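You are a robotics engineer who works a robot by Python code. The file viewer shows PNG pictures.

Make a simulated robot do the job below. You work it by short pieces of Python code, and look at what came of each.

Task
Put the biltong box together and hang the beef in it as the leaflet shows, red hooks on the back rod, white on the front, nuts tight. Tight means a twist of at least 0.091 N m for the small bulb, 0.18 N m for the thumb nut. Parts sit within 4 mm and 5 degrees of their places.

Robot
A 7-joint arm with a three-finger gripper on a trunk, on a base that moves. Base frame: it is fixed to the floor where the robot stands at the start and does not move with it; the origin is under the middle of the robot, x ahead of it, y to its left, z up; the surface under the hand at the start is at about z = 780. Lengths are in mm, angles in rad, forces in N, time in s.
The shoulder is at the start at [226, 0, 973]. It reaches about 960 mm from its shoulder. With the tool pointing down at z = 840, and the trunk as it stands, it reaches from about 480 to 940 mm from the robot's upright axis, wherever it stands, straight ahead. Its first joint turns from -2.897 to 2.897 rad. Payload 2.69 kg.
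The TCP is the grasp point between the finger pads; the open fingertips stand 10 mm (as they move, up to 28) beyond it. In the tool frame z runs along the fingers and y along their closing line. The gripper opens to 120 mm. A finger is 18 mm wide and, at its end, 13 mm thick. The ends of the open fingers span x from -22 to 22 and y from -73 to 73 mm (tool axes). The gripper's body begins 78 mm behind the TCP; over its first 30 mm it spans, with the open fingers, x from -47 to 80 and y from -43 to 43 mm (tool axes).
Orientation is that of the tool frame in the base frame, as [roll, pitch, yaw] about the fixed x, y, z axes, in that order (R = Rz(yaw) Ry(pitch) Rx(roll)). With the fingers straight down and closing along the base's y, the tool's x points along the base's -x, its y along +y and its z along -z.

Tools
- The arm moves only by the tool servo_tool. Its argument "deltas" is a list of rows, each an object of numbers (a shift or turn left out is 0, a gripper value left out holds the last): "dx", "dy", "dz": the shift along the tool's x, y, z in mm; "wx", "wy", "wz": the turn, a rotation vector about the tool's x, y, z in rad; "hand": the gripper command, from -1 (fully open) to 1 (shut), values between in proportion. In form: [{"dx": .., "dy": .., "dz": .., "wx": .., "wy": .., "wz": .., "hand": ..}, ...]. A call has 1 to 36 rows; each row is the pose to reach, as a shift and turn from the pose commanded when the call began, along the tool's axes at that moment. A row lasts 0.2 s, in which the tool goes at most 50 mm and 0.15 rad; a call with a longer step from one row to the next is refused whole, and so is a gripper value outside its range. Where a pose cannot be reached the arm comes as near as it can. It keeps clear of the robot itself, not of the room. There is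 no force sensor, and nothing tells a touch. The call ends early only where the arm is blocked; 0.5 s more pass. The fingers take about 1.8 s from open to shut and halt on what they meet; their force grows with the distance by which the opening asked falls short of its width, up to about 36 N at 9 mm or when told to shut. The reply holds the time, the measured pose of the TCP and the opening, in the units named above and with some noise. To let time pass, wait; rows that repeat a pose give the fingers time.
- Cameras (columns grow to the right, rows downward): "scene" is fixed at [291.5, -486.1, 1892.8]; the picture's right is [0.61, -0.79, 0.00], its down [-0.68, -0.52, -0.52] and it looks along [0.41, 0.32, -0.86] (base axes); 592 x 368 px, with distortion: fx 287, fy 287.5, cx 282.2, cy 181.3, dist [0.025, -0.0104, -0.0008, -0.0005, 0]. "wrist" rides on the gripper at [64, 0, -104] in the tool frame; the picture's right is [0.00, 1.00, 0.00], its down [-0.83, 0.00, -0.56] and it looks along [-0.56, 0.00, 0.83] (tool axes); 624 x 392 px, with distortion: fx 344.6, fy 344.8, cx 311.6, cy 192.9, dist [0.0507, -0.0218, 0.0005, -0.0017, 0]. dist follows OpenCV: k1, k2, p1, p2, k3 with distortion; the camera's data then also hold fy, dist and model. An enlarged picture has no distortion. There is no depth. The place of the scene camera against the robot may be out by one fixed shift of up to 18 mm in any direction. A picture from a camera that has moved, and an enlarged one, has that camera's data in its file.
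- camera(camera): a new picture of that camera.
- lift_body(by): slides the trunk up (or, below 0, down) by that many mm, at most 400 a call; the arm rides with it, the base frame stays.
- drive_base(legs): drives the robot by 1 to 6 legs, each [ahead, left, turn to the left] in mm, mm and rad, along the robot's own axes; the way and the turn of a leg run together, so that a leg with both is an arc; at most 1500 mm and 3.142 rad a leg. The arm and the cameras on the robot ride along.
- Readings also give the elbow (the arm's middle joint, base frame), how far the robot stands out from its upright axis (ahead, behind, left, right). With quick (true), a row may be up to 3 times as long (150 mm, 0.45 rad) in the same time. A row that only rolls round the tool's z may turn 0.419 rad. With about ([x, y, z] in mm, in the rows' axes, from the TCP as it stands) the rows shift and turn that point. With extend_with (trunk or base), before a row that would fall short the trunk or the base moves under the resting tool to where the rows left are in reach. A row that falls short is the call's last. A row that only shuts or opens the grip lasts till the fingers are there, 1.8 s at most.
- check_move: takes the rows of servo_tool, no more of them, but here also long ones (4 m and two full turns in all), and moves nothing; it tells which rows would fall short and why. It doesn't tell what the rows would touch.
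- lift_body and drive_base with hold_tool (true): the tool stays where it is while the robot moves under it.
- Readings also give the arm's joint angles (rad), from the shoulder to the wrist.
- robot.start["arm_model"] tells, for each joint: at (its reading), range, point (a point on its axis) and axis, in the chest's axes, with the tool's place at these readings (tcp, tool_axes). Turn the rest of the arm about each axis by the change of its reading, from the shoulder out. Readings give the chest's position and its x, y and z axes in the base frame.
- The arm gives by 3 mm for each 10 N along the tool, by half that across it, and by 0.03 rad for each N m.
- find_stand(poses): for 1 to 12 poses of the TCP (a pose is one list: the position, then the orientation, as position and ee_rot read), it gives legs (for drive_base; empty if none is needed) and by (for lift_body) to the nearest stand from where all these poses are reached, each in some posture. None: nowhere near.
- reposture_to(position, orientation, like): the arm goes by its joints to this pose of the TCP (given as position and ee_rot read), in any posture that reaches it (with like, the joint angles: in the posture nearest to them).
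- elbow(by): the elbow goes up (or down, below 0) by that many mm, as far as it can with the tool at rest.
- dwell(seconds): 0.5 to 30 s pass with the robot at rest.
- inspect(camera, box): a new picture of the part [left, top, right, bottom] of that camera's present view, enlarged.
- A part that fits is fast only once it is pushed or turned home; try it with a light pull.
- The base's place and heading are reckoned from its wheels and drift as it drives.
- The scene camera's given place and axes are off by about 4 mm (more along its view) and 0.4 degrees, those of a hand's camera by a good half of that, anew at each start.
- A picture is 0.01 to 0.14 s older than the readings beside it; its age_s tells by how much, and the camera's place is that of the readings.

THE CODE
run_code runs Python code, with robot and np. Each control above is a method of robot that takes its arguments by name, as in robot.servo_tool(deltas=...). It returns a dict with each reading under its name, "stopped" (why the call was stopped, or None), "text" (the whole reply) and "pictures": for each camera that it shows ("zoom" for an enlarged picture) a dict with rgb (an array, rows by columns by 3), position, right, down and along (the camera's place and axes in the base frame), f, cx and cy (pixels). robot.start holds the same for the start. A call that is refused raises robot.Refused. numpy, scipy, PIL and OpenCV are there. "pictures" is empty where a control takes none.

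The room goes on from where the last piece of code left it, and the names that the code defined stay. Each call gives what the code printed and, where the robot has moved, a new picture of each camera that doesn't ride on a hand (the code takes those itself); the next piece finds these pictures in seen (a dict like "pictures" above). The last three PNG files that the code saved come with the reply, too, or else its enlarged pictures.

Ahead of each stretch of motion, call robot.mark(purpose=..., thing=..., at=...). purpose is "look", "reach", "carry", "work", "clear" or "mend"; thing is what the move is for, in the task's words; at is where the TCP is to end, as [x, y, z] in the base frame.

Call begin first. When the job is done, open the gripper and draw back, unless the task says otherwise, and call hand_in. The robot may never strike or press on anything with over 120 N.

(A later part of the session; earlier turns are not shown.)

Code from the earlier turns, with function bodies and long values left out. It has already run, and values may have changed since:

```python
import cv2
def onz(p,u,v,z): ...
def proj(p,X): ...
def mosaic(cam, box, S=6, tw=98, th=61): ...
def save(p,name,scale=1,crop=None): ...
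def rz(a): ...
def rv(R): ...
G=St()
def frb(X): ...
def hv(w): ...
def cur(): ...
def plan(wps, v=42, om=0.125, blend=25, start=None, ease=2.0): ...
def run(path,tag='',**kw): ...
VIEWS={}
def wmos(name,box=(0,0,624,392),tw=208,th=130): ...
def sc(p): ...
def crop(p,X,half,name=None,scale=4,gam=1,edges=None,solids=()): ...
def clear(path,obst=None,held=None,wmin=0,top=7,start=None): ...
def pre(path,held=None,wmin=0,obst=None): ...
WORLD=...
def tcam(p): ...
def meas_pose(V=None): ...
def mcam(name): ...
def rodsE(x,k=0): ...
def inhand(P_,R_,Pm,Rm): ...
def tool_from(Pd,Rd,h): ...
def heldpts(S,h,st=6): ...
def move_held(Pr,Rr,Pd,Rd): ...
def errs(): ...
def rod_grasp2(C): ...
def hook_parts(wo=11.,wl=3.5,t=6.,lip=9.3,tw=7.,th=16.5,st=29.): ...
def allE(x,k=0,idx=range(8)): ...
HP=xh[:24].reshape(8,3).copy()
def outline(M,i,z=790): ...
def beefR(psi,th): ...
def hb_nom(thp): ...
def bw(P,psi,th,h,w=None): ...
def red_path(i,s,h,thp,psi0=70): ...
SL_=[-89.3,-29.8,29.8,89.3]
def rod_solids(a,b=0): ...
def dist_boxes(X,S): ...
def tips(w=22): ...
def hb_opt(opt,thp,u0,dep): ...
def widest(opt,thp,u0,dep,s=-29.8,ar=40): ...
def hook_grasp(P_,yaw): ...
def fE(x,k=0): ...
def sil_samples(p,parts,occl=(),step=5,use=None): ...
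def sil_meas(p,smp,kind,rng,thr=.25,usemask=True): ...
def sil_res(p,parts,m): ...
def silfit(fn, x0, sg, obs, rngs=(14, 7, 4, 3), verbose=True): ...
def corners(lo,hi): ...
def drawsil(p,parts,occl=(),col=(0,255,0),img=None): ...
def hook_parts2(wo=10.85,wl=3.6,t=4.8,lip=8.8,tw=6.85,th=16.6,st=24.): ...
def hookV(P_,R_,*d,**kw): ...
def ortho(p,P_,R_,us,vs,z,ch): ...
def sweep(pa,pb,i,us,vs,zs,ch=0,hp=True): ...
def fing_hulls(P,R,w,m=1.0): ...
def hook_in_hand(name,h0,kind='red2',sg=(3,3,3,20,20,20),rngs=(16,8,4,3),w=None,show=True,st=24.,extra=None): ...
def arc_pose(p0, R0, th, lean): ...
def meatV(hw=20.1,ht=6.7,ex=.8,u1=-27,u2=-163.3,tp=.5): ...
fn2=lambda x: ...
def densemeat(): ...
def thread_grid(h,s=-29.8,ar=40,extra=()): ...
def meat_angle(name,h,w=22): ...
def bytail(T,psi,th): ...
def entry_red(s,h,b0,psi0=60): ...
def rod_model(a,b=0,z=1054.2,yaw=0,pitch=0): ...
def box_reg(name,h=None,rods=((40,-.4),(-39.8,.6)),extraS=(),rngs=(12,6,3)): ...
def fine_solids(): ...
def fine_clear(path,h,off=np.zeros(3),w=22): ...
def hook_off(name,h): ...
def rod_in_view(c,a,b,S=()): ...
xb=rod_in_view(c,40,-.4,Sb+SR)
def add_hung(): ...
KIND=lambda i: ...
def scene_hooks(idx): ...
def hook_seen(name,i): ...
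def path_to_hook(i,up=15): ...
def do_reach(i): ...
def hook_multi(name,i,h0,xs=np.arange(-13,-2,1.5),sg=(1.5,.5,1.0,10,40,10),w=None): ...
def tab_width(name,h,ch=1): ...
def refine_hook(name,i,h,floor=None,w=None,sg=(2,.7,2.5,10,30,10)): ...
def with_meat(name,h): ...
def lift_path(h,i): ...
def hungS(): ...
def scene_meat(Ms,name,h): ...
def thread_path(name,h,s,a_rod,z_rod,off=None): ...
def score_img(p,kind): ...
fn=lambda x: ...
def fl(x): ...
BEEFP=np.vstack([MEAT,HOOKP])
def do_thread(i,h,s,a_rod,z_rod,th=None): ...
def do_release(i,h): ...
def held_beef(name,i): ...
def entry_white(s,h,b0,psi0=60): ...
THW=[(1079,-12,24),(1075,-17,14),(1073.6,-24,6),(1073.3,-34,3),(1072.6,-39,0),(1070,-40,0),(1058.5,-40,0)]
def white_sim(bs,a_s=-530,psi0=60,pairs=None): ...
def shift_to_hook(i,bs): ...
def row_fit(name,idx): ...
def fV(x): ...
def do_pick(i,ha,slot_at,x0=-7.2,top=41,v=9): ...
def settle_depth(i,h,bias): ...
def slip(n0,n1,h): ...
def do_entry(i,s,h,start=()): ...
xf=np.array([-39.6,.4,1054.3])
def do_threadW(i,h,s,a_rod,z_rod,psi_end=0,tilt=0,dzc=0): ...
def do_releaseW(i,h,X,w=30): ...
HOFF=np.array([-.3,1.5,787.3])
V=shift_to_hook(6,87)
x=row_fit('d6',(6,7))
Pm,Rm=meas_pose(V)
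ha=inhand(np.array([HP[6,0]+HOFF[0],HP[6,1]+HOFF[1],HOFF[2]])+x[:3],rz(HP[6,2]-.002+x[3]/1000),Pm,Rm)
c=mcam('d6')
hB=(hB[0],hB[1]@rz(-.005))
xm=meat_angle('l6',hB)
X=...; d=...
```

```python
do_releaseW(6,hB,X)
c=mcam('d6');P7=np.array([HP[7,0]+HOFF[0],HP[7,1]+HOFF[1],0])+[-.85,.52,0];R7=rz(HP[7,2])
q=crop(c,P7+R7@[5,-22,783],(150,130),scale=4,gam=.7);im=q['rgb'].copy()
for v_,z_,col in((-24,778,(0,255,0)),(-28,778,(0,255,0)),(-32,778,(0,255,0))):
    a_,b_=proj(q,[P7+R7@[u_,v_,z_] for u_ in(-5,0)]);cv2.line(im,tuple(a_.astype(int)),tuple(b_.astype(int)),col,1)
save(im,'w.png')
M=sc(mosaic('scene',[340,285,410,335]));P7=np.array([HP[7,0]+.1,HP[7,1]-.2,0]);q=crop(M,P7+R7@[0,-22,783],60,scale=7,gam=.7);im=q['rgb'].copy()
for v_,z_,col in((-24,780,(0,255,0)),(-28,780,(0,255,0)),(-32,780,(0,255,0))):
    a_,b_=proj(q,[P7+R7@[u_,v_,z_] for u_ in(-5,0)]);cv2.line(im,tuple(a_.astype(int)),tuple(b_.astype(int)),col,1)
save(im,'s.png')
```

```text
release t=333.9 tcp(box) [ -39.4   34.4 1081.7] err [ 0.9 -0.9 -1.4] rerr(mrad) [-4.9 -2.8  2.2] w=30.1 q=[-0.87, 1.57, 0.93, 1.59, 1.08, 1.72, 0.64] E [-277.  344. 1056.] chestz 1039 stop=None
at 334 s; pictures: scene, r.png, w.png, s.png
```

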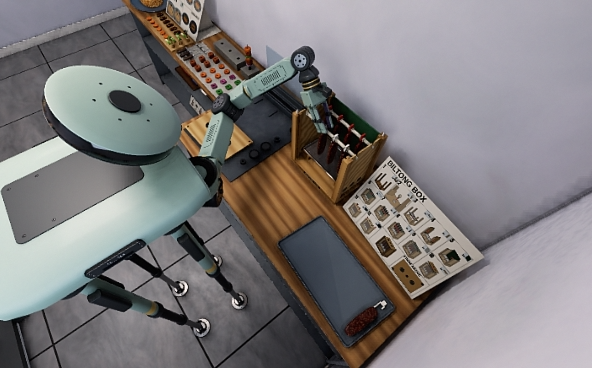

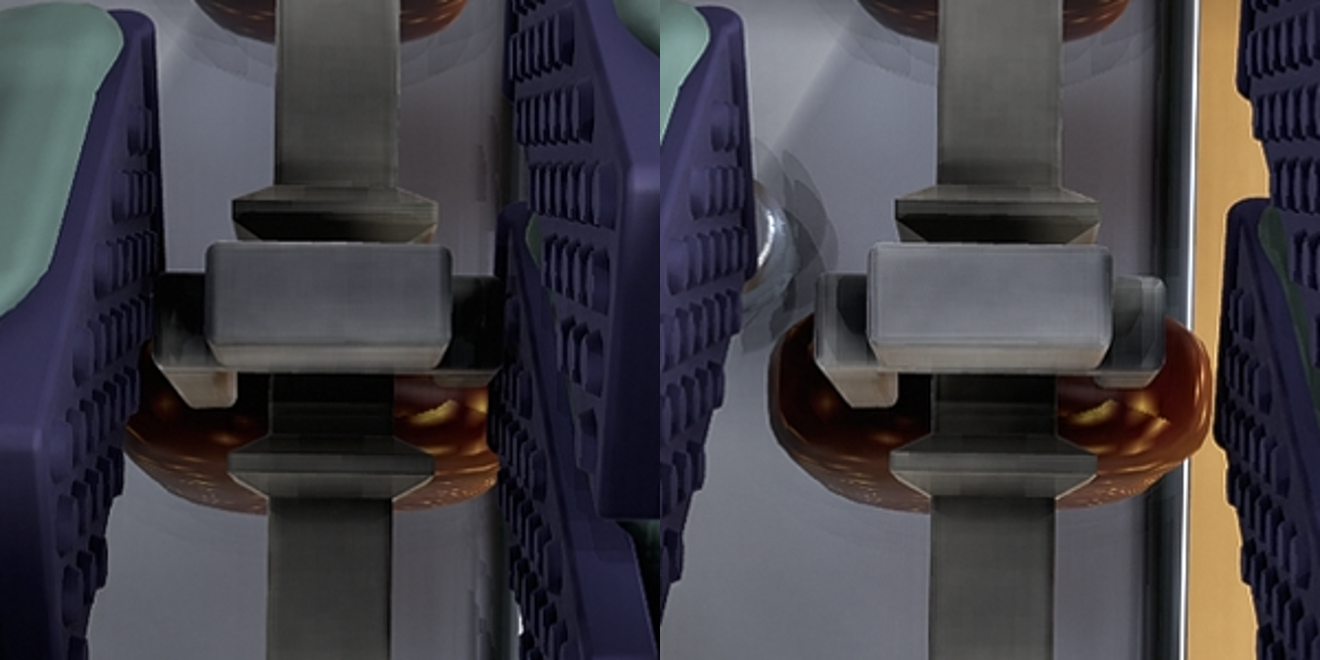

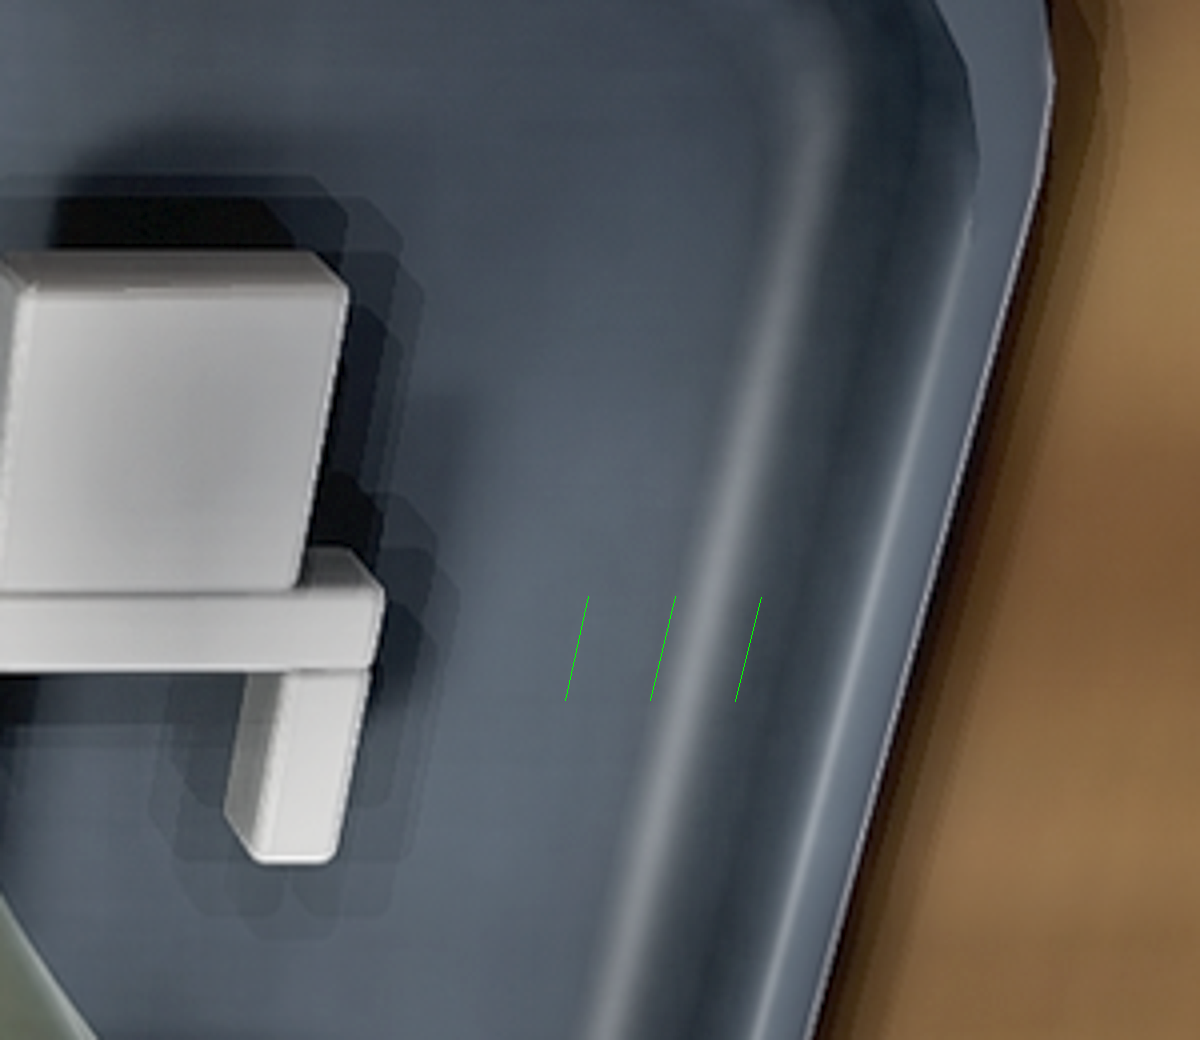

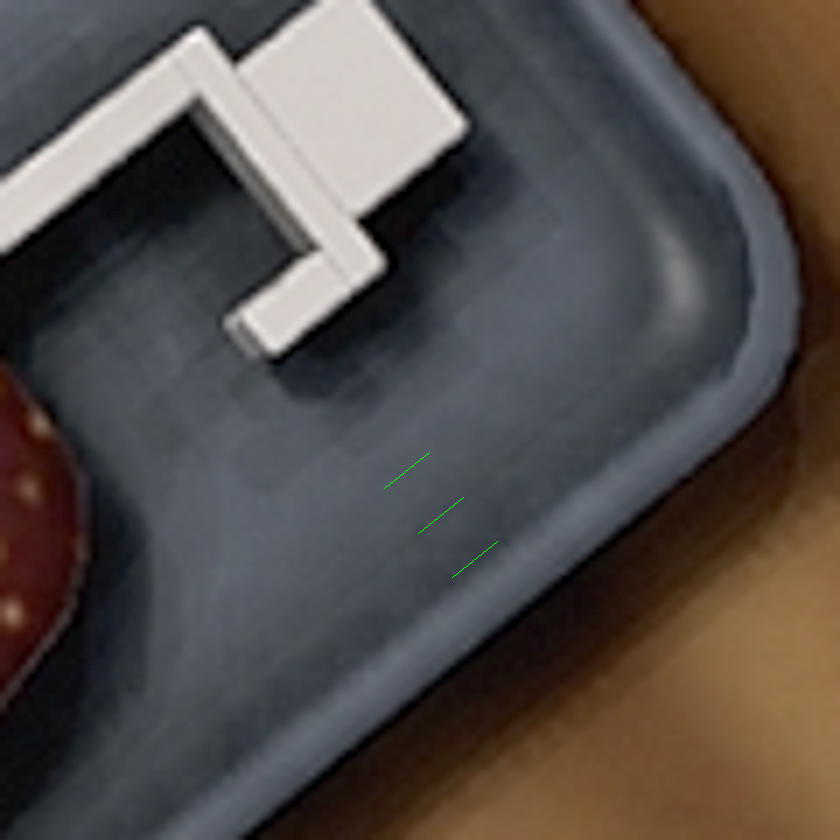

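```python
i=7;HOFF=np.array([-1.2,1.8,787.3]);g,Rg,path=path_to_hook(7)
path=[(p_,R_,h_ if k<8 else hv(26.8)) for k,(p_,R_,h_) in enumerate(path)]
r=pre(path,wmin=27);assert 'every row' in r['text']
robot.mark(purpose='reach',thing='beef with white hook',at=frb(g).tolist())
assert run(path,'to hook');wmos('a7',box=(208,0,416,260));ha=hook_seen('a7',7)
if abs(ha[0][0]+7.2)<3.5 and abs(ha[0][1])<3 and abs(ha[0][2]-37.7)<3:
    hB=do_pick(7,ha,[-40,SL_[3]+7,1083],x0=-6.3,top=42.5);hB=settle_depth(7,hB,-1.5)
```

```text
sim: rows 26 maxerr 0.1 0.000 forearm axis clear 134 FL row 0 margins [1.92, 0.0, 0.67, 0.61, 1.64, 0.21, 1.61] q [0.78, 1.74, 1.9, 0.74, 1.22, 1.48, -1.4] E [-301. -186. 1082.]
clear: ['fing/tab6 6.9@1', 'fing/rodF 7.9@0', 'fing/table 14.0@25', 'fing/meat6 18.9@0', 'knuck/rodF 27.0@0', 'knuck/tab6 29.1@0', 'fing/tab5 31.4@0']
check: every row is in reach
to hook t=339.5 tcp(box) [-233.2 -541.4  823.7] err [ 0.9 -0.5 -1.3] rerr(mrad) [ 4.3 -3.4 -1.7] w=26.3 q=[0.77, 1.65, 1.68, 0.73, 1.44, 1.56, -1.41] E [-297. -183. 1061.] chestz 1039 stop=None
sil [192] [0.34] [1.31, 1.12, 0.7, -1.54, -0.36, 8.73] sd [0.15, 0.03, 0.33, 3.75, 3.94, 2.11]
 in hand [-7.65, 0.0, 36.75]
down t=340.6 tcp(box) [-235.1 -539.9  809.1] err [ 0.3  1.1 -1.1] rerr(mrad) [ 4.3 -3.4 -5.5] w=26.3 q=[0.76, 1.64, 1.69, 0.74, 1.44, 1.54, -1.42] E [-294. -184. 1053.] chestz 1039 stop=None
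sil [209] [0.37] [0.15, -0.0, 0.92, -2.26, -0.59, 8.92] sd [0.13, 0.02, 0.26, 3.66, 3.89, 1.98]
 in hand [-6.15, -0.15, 22.82]
check: every row is in reach
pinch t=341.2 tcp(box) [-235.1 -539.9  809.1] err [ 0.3  1.1 -1.1] rerr(mrad) [ 2.5 -1.2  3.5] w=21.9 q=[0.76, 1.64, 1.69, 0.74, 1.44, 1.54, -1.43] E [-294. -184. 1053.] chestz 1039 stop=None
swing t=344.4 tcp(box) [-275.7 -536.3  913.7] err [ 0.8  1.5 -1.6] rerr(mrad) [ 2.6  0.4 -1.9] w=21.9 q=[0.8, 1.74, 1.57, 0.64, 1.28, 1.74, -1.4] E [-307. -192. 1096.] chestz 1039 stop=None
[52, 52, 28, 28, 3, 3, 8, 6]
sil [66] [0.23] [-0.02, -0.03, 0.02, -7.72, 1.2, -0.99] sd [0.47, 0.13, 0.77, 6.3, 4.85, 7.12]
 in hand [-11.9, -0.13, 24.35]
sil [135] [0.1] [-0.04, -0.04, 0.07, -5.34, 0.34, -1.82] sd [0.54, 0.08, 0.88, 4.81, 4.22, 4.28]
 refined [-11.94, -0.17, 24.41] [ -1.2 -52.1  -0.8]
sil [20] [0.45] [-53.69, -2.39] sd [1.21, 5.9]
HELD [-11.94, -0.17, 24.41] pivot 55.2 lowest 776.2 d1 0.1
sil [209] [0.38] [0.84, -0.15, 0.83, -2.26, -0.56, 8.89] sd [0.13, 0.02, 0.26, 3.66, 3.89, 1.98]
 in hand [-6.16, -0.15, 22.83]
sil [20] [0.41] [-2.25, 1.53] sd [1.06, 6.88]
floor 778.3 low 776.2 df -2.8 -> [-10.83, -0.17, 22.54] pivot 55.3
at 344 s; pictures: scene, w.png
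```

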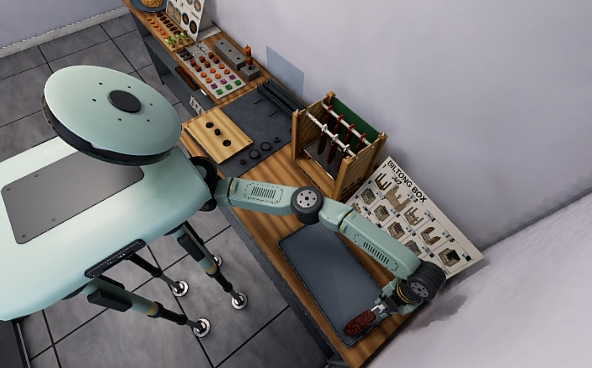

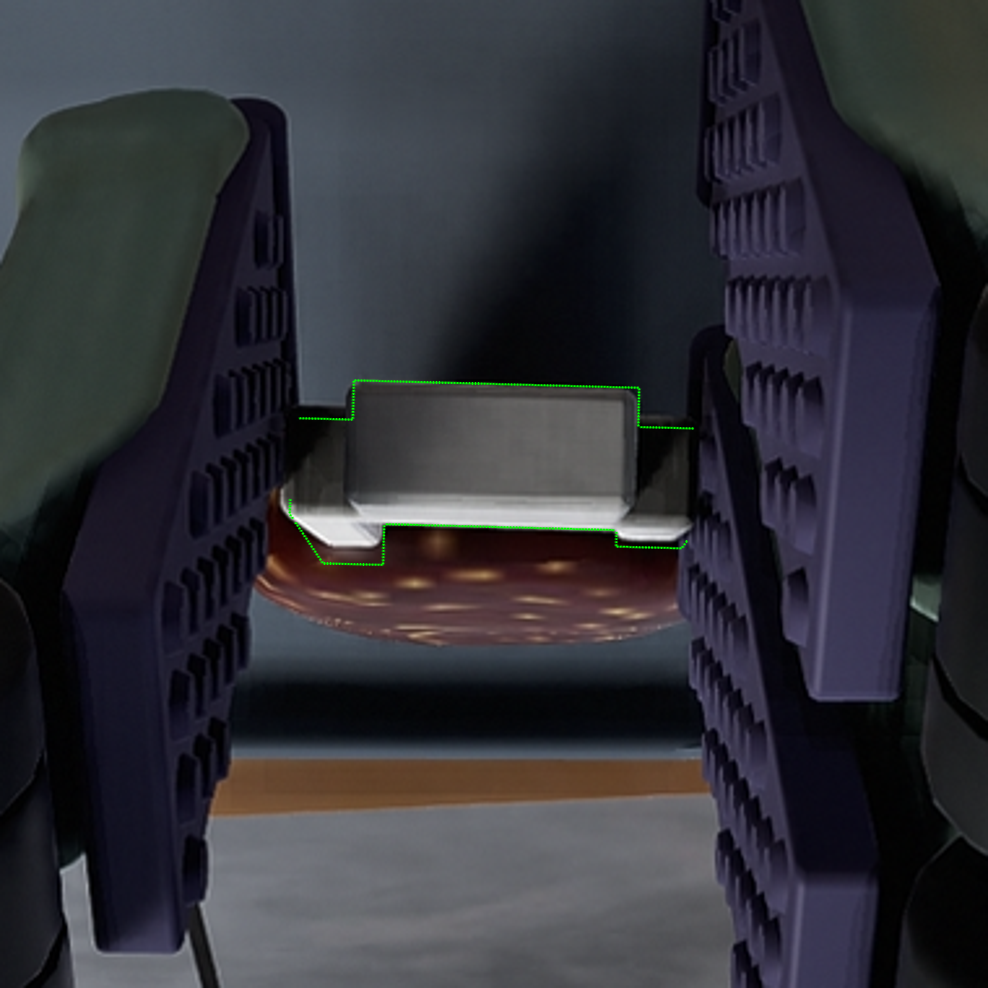

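```python
assert run(plan(lift_path(hB,7),v=14,om=.06,blend=5),'lift');wmos('l7',box=(208,0,416,260))
d=slip('h7','l7',hB);xm=meat_angle('l7',hB)
if d<1.5 and abs(xm[0])<15:
    do_entry(7,SL_[3],hB);d=slip('h7','e7',hB)
    off=hook_off('e7',hB);W=[bw(np.array([a_+.4,SL_[3],z_+.3]),ps,90,hB) for z_,a_,ps in THW];pt=plan(W,v=6,om=.075,blend=1.2)
    clear(pt,wmin=22);clear([pt[-1]],wmin=28,start=pt[-1][:2])
```

```text
lift t=346.1 tcp(box) [-282.7 -537.1  954.9] err [-0.6  0.5 -0.1] rerr(mrad) [4.  0.4 0.4] w=21.9 q=[0.8, 1.82, 1.59, 0.73, 1.33, 1.75, -1.48] E [-313. -186. 1122.] chestz 1039 stop=None
hook picture shift px [0 0] 1.0
sil [22] [1.16] [-40.96, 3.05] sd [1.86, 7.81]
at 346 s; pictures: scene, 2029_zoom.png, 2030_zoom.png, 2031_zoom.png
```

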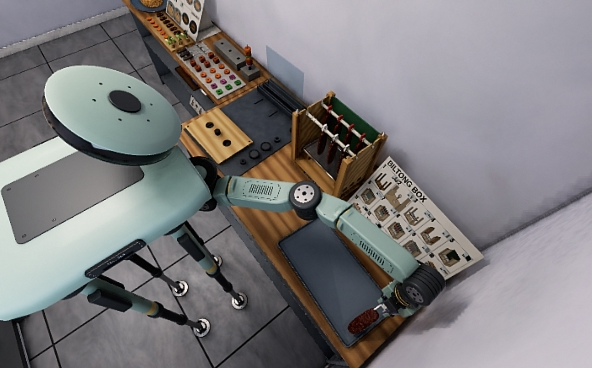

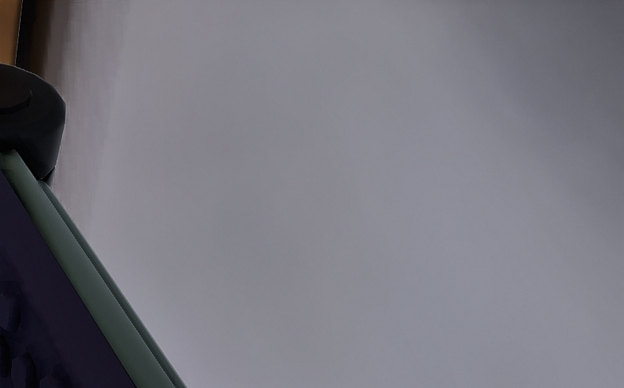

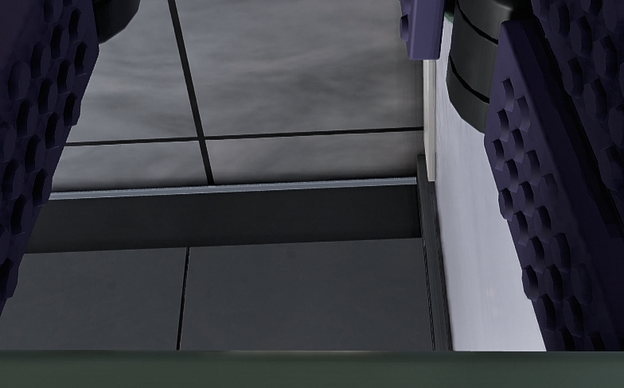

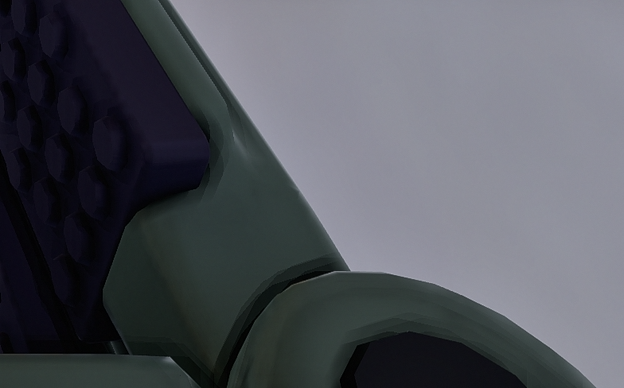

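```python
import inspect as _i
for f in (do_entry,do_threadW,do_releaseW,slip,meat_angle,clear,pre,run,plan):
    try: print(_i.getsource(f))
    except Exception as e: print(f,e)
print(VIEWS['h7'].keys() if isinstance(VIEWS['h7'],dict) else type(VIEWS['h7']))
print(cur())
```

```text
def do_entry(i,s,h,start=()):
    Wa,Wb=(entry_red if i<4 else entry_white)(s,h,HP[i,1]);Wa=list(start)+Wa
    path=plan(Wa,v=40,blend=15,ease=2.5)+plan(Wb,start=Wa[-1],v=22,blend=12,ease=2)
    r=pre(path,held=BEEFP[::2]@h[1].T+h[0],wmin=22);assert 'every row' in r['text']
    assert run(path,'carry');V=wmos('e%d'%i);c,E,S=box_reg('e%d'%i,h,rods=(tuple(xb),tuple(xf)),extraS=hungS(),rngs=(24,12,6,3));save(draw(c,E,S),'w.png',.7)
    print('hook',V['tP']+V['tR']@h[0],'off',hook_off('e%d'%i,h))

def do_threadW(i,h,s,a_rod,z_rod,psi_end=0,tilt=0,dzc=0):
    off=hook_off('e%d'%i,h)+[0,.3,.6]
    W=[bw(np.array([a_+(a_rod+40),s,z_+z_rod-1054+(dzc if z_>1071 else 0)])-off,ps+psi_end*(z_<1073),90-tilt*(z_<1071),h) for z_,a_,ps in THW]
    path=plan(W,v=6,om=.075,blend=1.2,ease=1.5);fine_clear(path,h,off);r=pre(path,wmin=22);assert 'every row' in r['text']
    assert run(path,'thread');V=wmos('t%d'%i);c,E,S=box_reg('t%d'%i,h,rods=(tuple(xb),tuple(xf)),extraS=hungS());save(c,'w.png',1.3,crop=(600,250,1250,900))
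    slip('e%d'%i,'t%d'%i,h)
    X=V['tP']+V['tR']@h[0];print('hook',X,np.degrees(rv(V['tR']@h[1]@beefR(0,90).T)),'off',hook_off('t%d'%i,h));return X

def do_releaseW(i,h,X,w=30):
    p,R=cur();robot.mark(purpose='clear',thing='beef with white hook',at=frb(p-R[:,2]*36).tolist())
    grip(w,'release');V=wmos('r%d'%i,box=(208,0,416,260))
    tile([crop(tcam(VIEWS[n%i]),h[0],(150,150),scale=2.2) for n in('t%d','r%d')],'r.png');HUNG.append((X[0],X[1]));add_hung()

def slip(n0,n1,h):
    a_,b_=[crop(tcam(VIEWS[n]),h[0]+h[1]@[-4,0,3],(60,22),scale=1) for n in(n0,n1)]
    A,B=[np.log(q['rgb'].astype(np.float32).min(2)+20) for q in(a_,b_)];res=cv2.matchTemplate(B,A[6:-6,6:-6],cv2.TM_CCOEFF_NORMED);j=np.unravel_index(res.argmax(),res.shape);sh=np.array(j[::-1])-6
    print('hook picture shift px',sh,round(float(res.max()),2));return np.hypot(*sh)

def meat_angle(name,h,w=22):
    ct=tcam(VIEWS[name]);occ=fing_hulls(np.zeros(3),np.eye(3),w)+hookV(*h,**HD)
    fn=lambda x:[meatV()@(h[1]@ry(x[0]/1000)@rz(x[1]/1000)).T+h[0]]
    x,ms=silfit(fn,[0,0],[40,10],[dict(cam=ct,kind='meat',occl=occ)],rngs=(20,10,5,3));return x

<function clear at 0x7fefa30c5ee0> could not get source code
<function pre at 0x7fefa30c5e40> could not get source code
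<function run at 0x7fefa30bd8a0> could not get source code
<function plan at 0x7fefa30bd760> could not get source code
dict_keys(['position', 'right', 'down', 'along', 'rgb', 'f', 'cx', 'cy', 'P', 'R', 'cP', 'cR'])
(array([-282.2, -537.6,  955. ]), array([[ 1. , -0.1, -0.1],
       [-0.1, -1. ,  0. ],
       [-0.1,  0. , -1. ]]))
at 346 s; pictures: none, as the robot has not moved
```

```python
ims=[]
for n in ('h7','l7'):
    ct=tcam(VIEWS[n]); print(ct['rgb'].shape)
    ims.append(ct)
from PIL import Image
im=np.hstack([c['rgb'] for c in ims]); Image.fromarray(im).resize((im.shape[1]//2,im.shape[0]//2)).save('w.png')
print(meat_angle('h7',hB),meat_angle('l7',hB))
```

```text
(1116, 1220, 3)
(1116, 1220, 3)
sil [20] [0.41] [-0.0, 1.52] sd [1.06, 6.88]
sil [22] [1.16] [-40.96, 3.05] sd [1.86, 7.81]
[-0.   1.5] [-41.    3.1]
at 346 s; pictures: w.png
```

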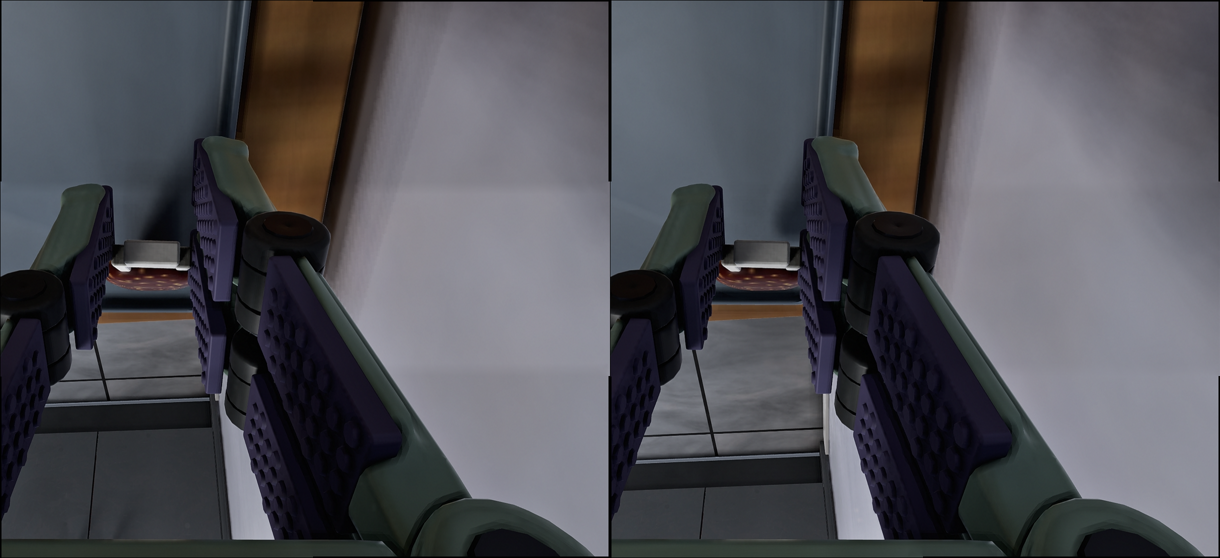

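```python
print(THW); print(SL_,xf,xb)
s=SL_[3]
Wa,Wb=entry_white(s,hB,HP[7,1])
path=plan(Wa,v=40,blend=15,ease=2.5)+plan(Wb,start=Wa[-1],v=22,blend=12,ease=2)
r=pre(path,held=BEEFP[::2]@hB[1].T+hB[0],wmin=22);print(r['text'][:300])
Wt=[bw(np.array([a_+(xf[0]+40),s+xf[1],z_+xf[2]-1054]),ps,90,hB) for z_,a_,ps in THW]
for w in (22,28,30):
    print(w,clear([(P,R,w) for P,R in [x[:2] for x in Wt]],wmin=w))
for x in Wt: print(x[0],np.degrees(rv(x[1])))
```

```text
[(1079, -12, 24), (1075, -17, 14), (1073.6, -24, 6), (1073.3, -34, 3), (1072.6, -39, 0), (1070, -40, 0), (1058.5, -40, 0)]
[-89.3, -29.8, 29.8, 89.3] [ -39.6    0.4 1054.3] [  40.6   -0.2 1054.8]
sim: rows 35 maxerr 0.0 0.000 forearm axis clear 144 FL row 34 margins [1.93, 0.0, 0.98, 0.39, 1.24, 0.02, 1.34] q [-0.77, 1.44, 0.62, 1.64, 1.51, 1.94, 0.19] E [-258.  325. 1015.]
clear: ['held/rodF 8.4@33', 'held/meat3 11.2@32', 'fing/rodF 16.7@34', 'held/table 20.9@0', 'fing/tab3 21.2@34', 'held/FL 23.9@21', 'held/rodB 24.6@31']
check: every row is in reach
every row is in reach
clear: ['fing/FR -6.6@0', 'knuck/FR 0.3@0', 'fing/rodF 2.1@4', 'knuck/FL 5.7@6', 'fing/sideR 11.2@0', 'fing/FL 11.7@6', 'knuck/studF 12.4@6']
22 None
clear: ['fing/FR -4.5@0', 'fing/rodF 2.4@3', 'knuck/FR 2.5@0', 'knuck/FL 4.6@6', 'fing/FL 9.1@6', 'knuck/studF 10.0@6', 'fing/sideR 12.7@0']
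28 None
clear: ['fing/FR -3.8@0', 'fing/rodF 2.5@3', 'knuck/FR 3.2@0', 'knuck/FL 4.6@6', 'fing/FL 8.3@6', 'knuck/studF 9.2@6', 'fing/sideR 13.3@0']
30 None
[ -13.3   93.3 1104. ] [130.8 -84.9  40.7]
[ -17.6   93.5 1100. ] [121.5 -94.8  37.8]
[ -24.1   93.6 1098.6] [ 113.6 -102.2   35.3]
[ -33.9   93.6 1098.3] [ 110.6 -104.8   34.4]
[ -38.7   93.6 1097.6] [ 107.5 -107.4   33.4]
[ -39.7   93.6 1095. ] [ 107.5 -107.4   33.4]
[ -39.7   93.6 1083.5] [ 107.5 -107.4   33.4]
at 346 s; pictures: scene
```

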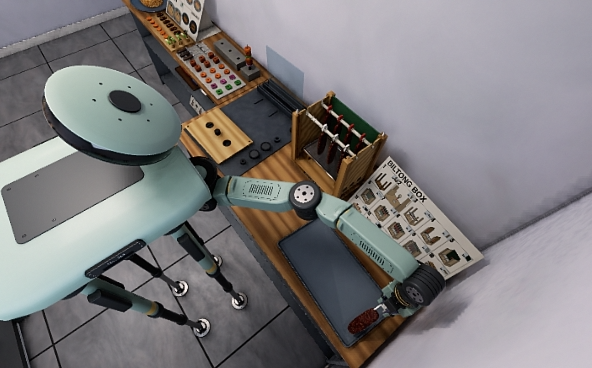

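```python
robot.mark(purpose='carry',thing='beef with white hook',at=frb(Wt[-1][0]).tolist())
do_entry(7,SL_[3],hB); slip('h7','e7',hB)
```

```text
sim: rows 35 maxerr 0.0 0.000 forearm axis clear 144 FL row 34 margins [1.93, 0.0, 0.98, 0.39, 1.24, 0.02, 1.34] q [-0.77, 1.44, 0.62, 1.64, 1.51, 1.94, 0.19] E [-258.  325. 1015.]
clear: ['held/rodF 8.4@33', 'held/meat3 11.2@32', 'fing/rodF 16.7@34', 'held/table 20.9@0', 'fing/tab3 21.2@34', 'held/FL 23.9@21', 'held/rodB 24.6@31']
check: every row is in reach
carry t=353.5 tcp(box) [ -10.1   91.8 1111.6] err [ 0.9 -0.9 -1.1] rerr(mrad) [-0.9 -0.6  1.5] w=21.9 q=[-0.93, 1.58, 0.83, 1.63, 1.32, 1.73, 0.23] E [-295.  362. 1062.] chestz 1037 stop=None
reg n=624 med=0.65 in=0.63 x=[ 0.7 -1.5  1.3  6.   1.1  2. ] sd=[0.1 0.2 0.1 1.  0.6 0.4]
 true tool [ -10.5   91.9 1113.9] true-cmd [ 0.6 -0.8  1.2] [6.  1.1 2. ] true-meas [-0.4  0.1  2.3] [7.  1.7 0.5]
hook [  -8.5   88.7 1089.2] off [ 0.5 -0.6  1.2]
hook picture shift px [0 0] 0.83
at 353 s; pictures: scene, w.png
```

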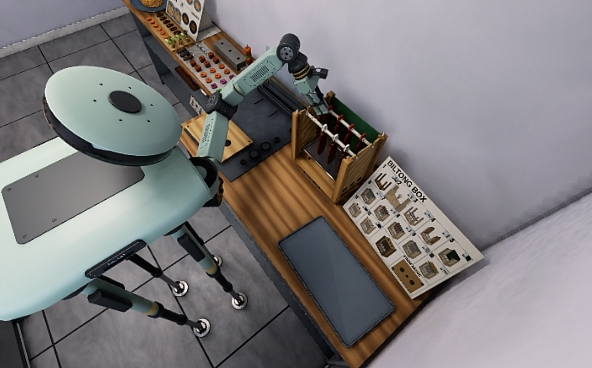

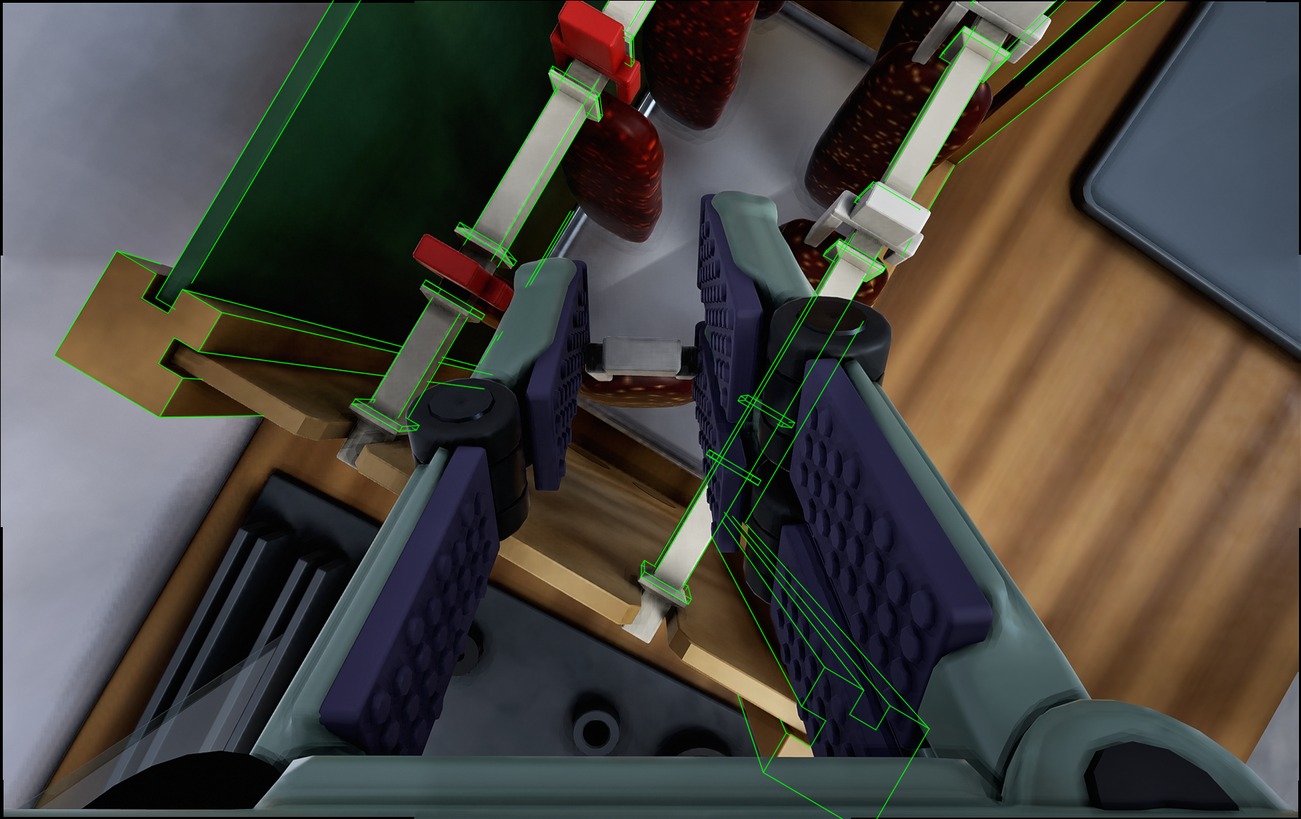

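```python
X=do_threadW(7,hB,SL_[3]+xf[1],xf[0],xf[2],dzc=-.2)
```

```text
fine (fingers,beef) [(16.7, 7.8), (11.8, 7.5), (8.0, 8.0), (7.6, 6.7), (6.7, 6.6), (5.1, 5.0), (3.7, 4.3), (3.2, 3.0), (2.7, 2.9), (4.2, 3.9), (4.5, 3.1), (4.5, 2.8), (4.5, 0.9)]
sim: rows 13 maxerr 0.1 0.000 forearm axis clear 150 FL row 12 margins [1.94, 0.58, 1.74, 0.93, 1.55, 0.09, 2.31] q [-0.87, 1.5, 0.81, 1.54, 1.17, 1.91, 0.69] E [-279.  348. 1032.]
clear: ['fing/rodF 0.2@8', 'knuck/FL 4.1@12', 'fing/FL 10.6@12', 'knuck/studF 11.3@12', 'knuck/sideL 12.9@12', 'fing/sideL 13.6@12', 'fing/tab3 19.0@2']
check: every row is in reach
thread t=356.3 tcp(box) [ -40.3   93.8 1081.4] err [-0.1 -0.2 -0.3] rerr(mrad) [-1.1 -2.5  2.8] w=21.9 q=[-0.98, 1.65, 1.0, 1.54, 1.0, 1.74, 0.78] E [-311.  368. 1077.] chestz 1037 stop=None
reg n=561 med=0.85 in=0.56 x=[-0.9 -1.9  1.6  3.6 -3.6  9. ] sd=[0.1 0.1 0.1 0.7 0.7 0.5]
 true tool [ -40.6   92.5 1083.3] true-cmd [-0.4 -1.4  1.6] [ 3.6 -3.6  9. ] true-meas [-0.2 -1.3  1.9] [ 4.7 -1.   6.2]
hook picture shift px [0 0] 0.87
hook [ -40.4   88.7 1058.6] [ 0.2 -0.2  0.5] off [-0.2 -1.3  1.6]
at 356 s; pictures: scene, w.png
```

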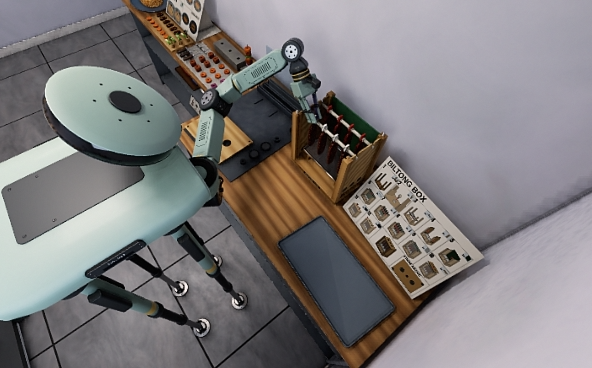

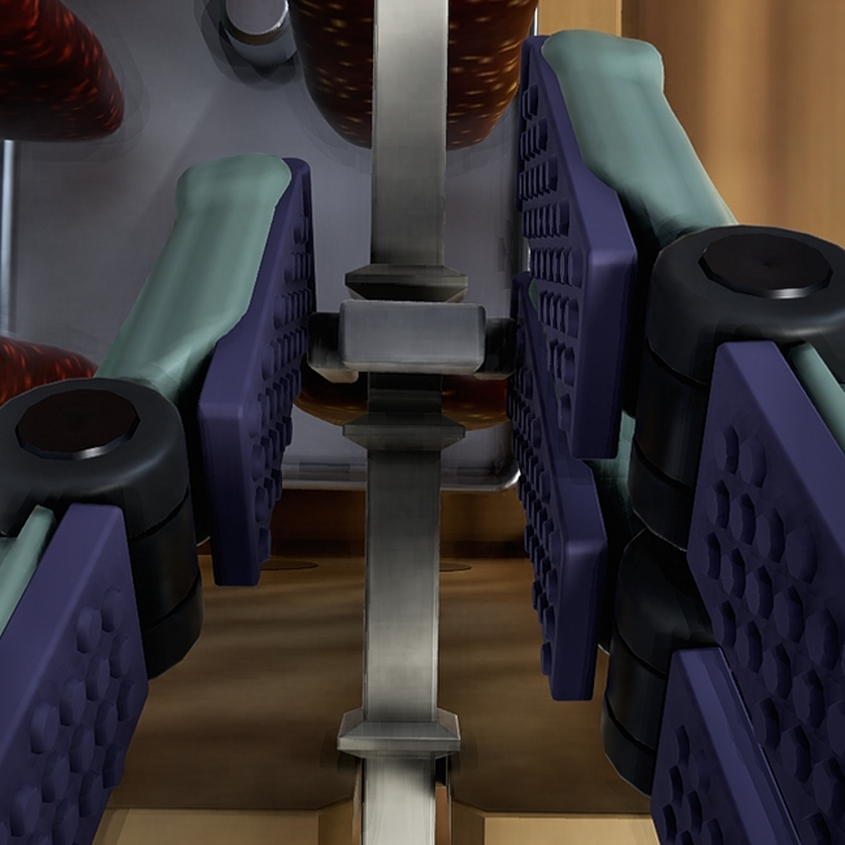

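```python
do_releaseW(7,hB,X,w=28)
```

```text
release t=356.9 tcp(box) [ -39.6   95.1 1080.8] err [ 0.7  1.2 -0.9] rerr(mrad) [-2.1 -2.5 -6.2] w=28.6 q=[-0.98, 1.65, 1.0, 1.54, 1.0, 1.74, 0.79] E [-307.  371. 1079.] chestz 1037 stop=None
at 357 s; pictures: scene, r.png
```

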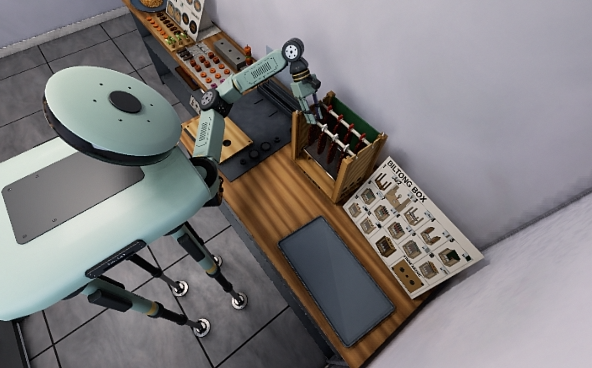

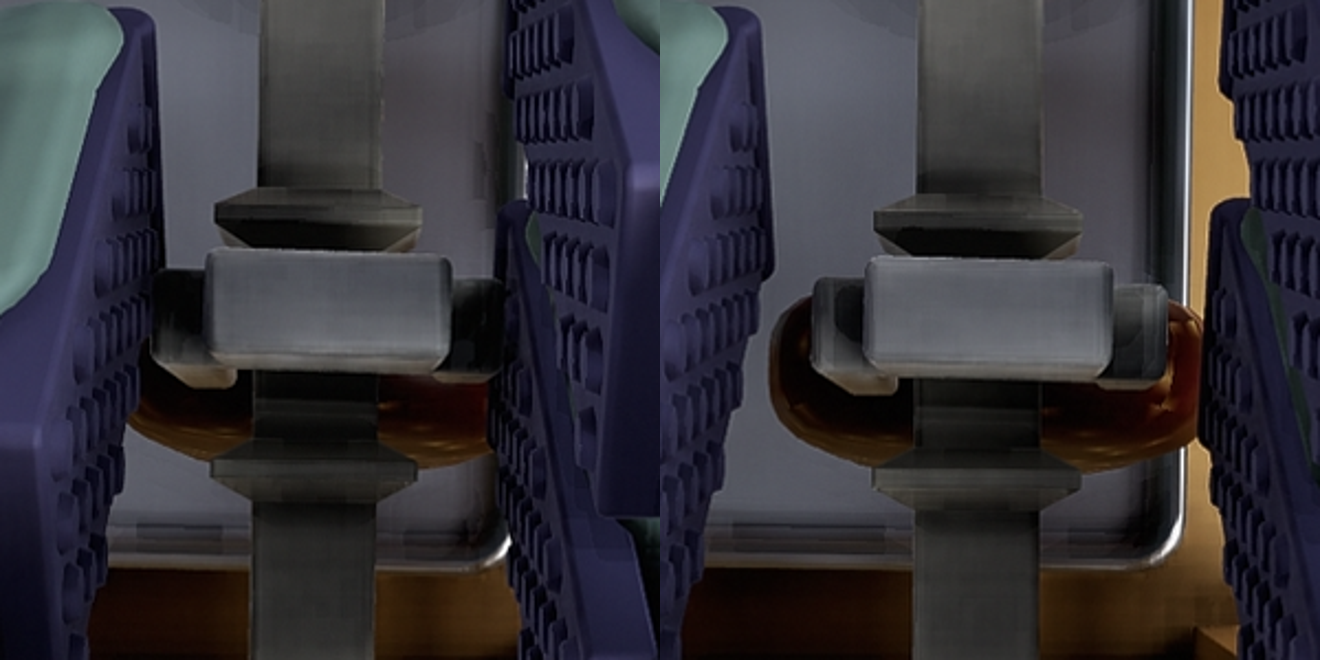

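```python
import types
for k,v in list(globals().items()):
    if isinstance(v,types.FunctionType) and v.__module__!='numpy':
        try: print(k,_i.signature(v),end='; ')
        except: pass
print(); print([k for k in vars(G)] if hasattr(G,'__dict__') else G)
```

```text
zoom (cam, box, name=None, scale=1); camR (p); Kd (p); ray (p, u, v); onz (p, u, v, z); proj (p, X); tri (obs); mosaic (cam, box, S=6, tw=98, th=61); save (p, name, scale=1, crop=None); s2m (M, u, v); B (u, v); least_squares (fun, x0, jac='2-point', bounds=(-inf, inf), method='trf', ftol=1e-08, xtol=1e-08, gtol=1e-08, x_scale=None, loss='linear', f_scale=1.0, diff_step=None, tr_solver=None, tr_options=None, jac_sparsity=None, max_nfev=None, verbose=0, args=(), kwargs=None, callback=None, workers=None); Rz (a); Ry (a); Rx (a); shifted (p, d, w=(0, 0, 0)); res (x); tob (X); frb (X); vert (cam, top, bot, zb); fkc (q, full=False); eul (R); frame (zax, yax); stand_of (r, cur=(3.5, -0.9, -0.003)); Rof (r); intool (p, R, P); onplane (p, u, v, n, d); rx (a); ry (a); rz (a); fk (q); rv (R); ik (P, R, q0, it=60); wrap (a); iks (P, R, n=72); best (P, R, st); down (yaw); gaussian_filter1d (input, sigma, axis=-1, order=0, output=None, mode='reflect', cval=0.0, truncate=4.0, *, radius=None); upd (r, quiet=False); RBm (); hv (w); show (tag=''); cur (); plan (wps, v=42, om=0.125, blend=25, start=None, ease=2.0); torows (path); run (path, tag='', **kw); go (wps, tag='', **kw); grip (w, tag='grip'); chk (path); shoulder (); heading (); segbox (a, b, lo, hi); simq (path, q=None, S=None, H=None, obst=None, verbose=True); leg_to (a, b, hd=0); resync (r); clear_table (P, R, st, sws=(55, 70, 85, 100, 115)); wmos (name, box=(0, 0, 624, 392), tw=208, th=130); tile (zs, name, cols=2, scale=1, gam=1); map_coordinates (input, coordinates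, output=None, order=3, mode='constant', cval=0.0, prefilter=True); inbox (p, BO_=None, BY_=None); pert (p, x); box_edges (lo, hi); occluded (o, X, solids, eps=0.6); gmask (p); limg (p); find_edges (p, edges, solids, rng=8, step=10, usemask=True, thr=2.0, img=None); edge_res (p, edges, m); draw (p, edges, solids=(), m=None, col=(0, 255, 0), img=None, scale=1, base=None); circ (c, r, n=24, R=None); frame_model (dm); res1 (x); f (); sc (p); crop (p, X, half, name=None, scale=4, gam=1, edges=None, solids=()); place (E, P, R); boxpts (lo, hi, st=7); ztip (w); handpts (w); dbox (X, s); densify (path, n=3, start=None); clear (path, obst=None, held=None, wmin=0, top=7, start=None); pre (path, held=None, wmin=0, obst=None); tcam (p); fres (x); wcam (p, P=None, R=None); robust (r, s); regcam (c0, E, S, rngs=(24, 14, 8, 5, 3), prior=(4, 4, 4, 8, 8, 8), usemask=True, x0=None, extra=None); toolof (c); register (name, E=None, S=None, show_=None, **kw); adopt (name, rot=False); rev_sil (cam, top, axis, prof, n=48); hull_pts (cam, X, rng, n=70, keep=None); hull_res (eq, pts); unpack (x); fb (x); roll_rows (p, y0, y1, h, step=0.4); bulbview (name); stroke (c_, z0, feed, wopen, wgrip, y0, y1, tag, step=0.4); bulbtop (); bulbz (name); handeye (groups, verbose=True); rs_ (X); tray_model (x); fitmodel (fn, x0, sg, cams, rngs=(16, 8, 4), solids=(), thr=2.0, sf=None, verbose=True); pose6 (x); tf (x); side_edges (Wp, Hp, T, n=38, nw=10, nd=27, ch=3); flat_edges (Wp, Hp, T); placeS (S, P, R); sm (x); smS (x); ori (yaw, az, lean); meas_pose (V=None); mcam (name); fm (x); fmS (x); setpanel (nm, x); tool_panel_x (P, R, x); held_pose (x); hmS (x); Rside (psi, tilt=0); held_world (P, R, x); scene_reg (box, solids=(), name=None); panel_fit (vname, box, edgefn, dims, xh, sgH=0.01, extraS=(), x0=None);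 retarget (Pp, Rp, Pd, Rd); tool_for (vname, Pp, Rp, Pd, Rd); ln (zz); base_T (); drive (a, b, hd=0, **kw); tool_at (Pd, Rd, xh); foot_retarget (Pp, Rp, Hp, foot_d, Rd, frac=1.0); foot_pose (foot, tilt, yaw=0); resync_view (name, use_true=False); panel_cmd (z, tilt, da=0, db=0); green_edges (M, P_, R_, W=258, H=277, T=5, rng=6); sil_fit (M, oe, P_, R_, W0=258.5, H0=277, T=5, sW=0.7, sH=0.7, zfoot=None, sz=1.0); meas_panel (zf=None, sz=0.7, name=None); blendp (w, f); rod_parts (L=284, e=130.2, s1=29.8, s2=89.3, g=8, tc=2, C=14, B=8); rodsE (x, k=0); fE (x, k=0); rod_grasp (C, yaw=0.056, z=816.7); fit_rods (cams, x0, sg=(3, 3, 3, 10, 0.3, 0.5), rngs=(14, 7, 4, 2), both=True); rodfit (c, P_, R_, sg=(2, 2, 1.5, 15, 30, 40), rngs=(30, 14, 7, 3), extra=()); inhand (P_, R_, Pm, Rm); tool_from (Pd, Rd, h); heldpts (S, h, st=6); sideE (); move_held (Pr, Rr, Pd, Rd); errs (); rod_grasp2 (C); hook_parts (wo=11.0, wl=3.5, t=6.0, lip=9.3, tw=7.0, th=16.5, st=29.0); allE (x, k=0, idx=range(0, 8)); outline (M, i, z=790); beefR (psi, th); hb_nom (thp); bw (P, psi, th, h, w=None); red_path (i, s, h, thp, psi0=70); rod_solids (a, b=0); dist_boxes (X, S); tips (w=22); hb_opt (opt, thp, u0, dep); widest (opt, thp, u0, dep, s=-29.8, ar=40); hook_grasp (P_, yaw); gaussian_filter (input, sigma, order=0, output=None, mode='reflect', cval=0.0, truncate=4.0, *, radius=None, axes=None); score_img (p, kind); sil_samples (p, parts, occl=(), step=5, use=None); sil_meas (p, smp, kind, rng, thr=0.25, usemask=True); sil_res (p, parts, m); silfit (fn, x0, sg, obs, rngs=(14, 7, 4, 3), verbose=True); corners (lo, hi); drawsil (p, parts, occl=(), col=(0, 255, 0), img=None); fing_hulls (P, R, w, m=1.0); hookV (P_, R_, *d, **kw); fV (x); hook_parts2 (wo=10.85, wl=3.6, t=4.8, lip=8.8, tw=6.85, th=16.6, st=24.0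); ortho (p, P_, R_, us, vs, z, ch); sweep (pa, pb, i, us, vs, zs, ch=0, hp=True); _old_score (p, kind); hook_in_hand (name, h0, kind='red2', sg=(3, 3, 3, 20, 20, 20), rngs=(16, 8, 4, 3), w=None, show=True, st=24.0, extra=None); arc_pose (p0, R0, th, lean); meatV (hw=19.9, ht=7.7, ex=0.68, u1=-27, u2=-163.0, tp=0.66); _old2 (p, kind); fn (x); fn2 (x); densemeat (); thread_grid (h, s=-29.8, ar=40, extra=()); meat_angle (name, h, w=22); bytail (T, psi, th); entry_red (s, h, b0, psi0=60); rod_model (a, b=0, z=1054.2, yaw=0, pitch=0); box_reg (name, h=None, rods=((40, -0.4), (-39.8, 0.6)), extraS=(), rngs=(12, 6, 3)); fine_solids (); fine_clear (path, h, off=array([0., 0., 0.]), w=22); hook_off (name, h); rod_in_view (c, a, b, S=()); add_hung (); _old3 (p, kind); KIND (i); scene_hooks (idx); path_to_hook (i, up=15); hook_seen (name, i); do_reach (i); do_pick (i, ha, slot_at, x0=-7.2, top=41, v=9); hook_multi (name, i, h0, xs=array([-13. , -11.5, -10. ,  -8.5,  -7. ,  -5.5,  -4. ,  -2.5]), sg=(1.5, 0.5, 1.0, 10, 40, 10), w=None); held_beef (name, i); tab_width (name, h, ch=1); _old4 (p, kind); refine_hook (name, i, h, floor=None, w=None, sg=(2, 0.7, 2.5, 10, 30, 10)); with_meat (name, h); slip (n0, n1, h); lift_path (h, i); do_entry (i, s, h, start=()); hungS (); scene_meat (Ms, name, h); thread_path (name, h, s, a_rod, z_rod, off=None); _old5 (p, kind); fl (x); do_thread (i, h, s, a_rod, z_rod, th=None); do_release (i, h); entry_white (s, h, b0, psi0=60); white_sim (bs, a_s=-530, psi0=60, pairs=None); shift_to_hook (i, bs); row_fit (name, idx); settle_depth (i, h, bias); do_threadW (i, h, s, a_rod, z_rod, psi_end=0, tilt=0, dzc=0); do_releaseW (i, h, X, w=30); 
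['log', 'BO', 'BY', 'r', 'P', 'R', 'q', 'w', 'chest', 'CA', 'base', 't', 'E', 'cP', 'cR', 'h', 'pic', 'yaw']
at 357 s; pictures: none, as the robot has not moved
```

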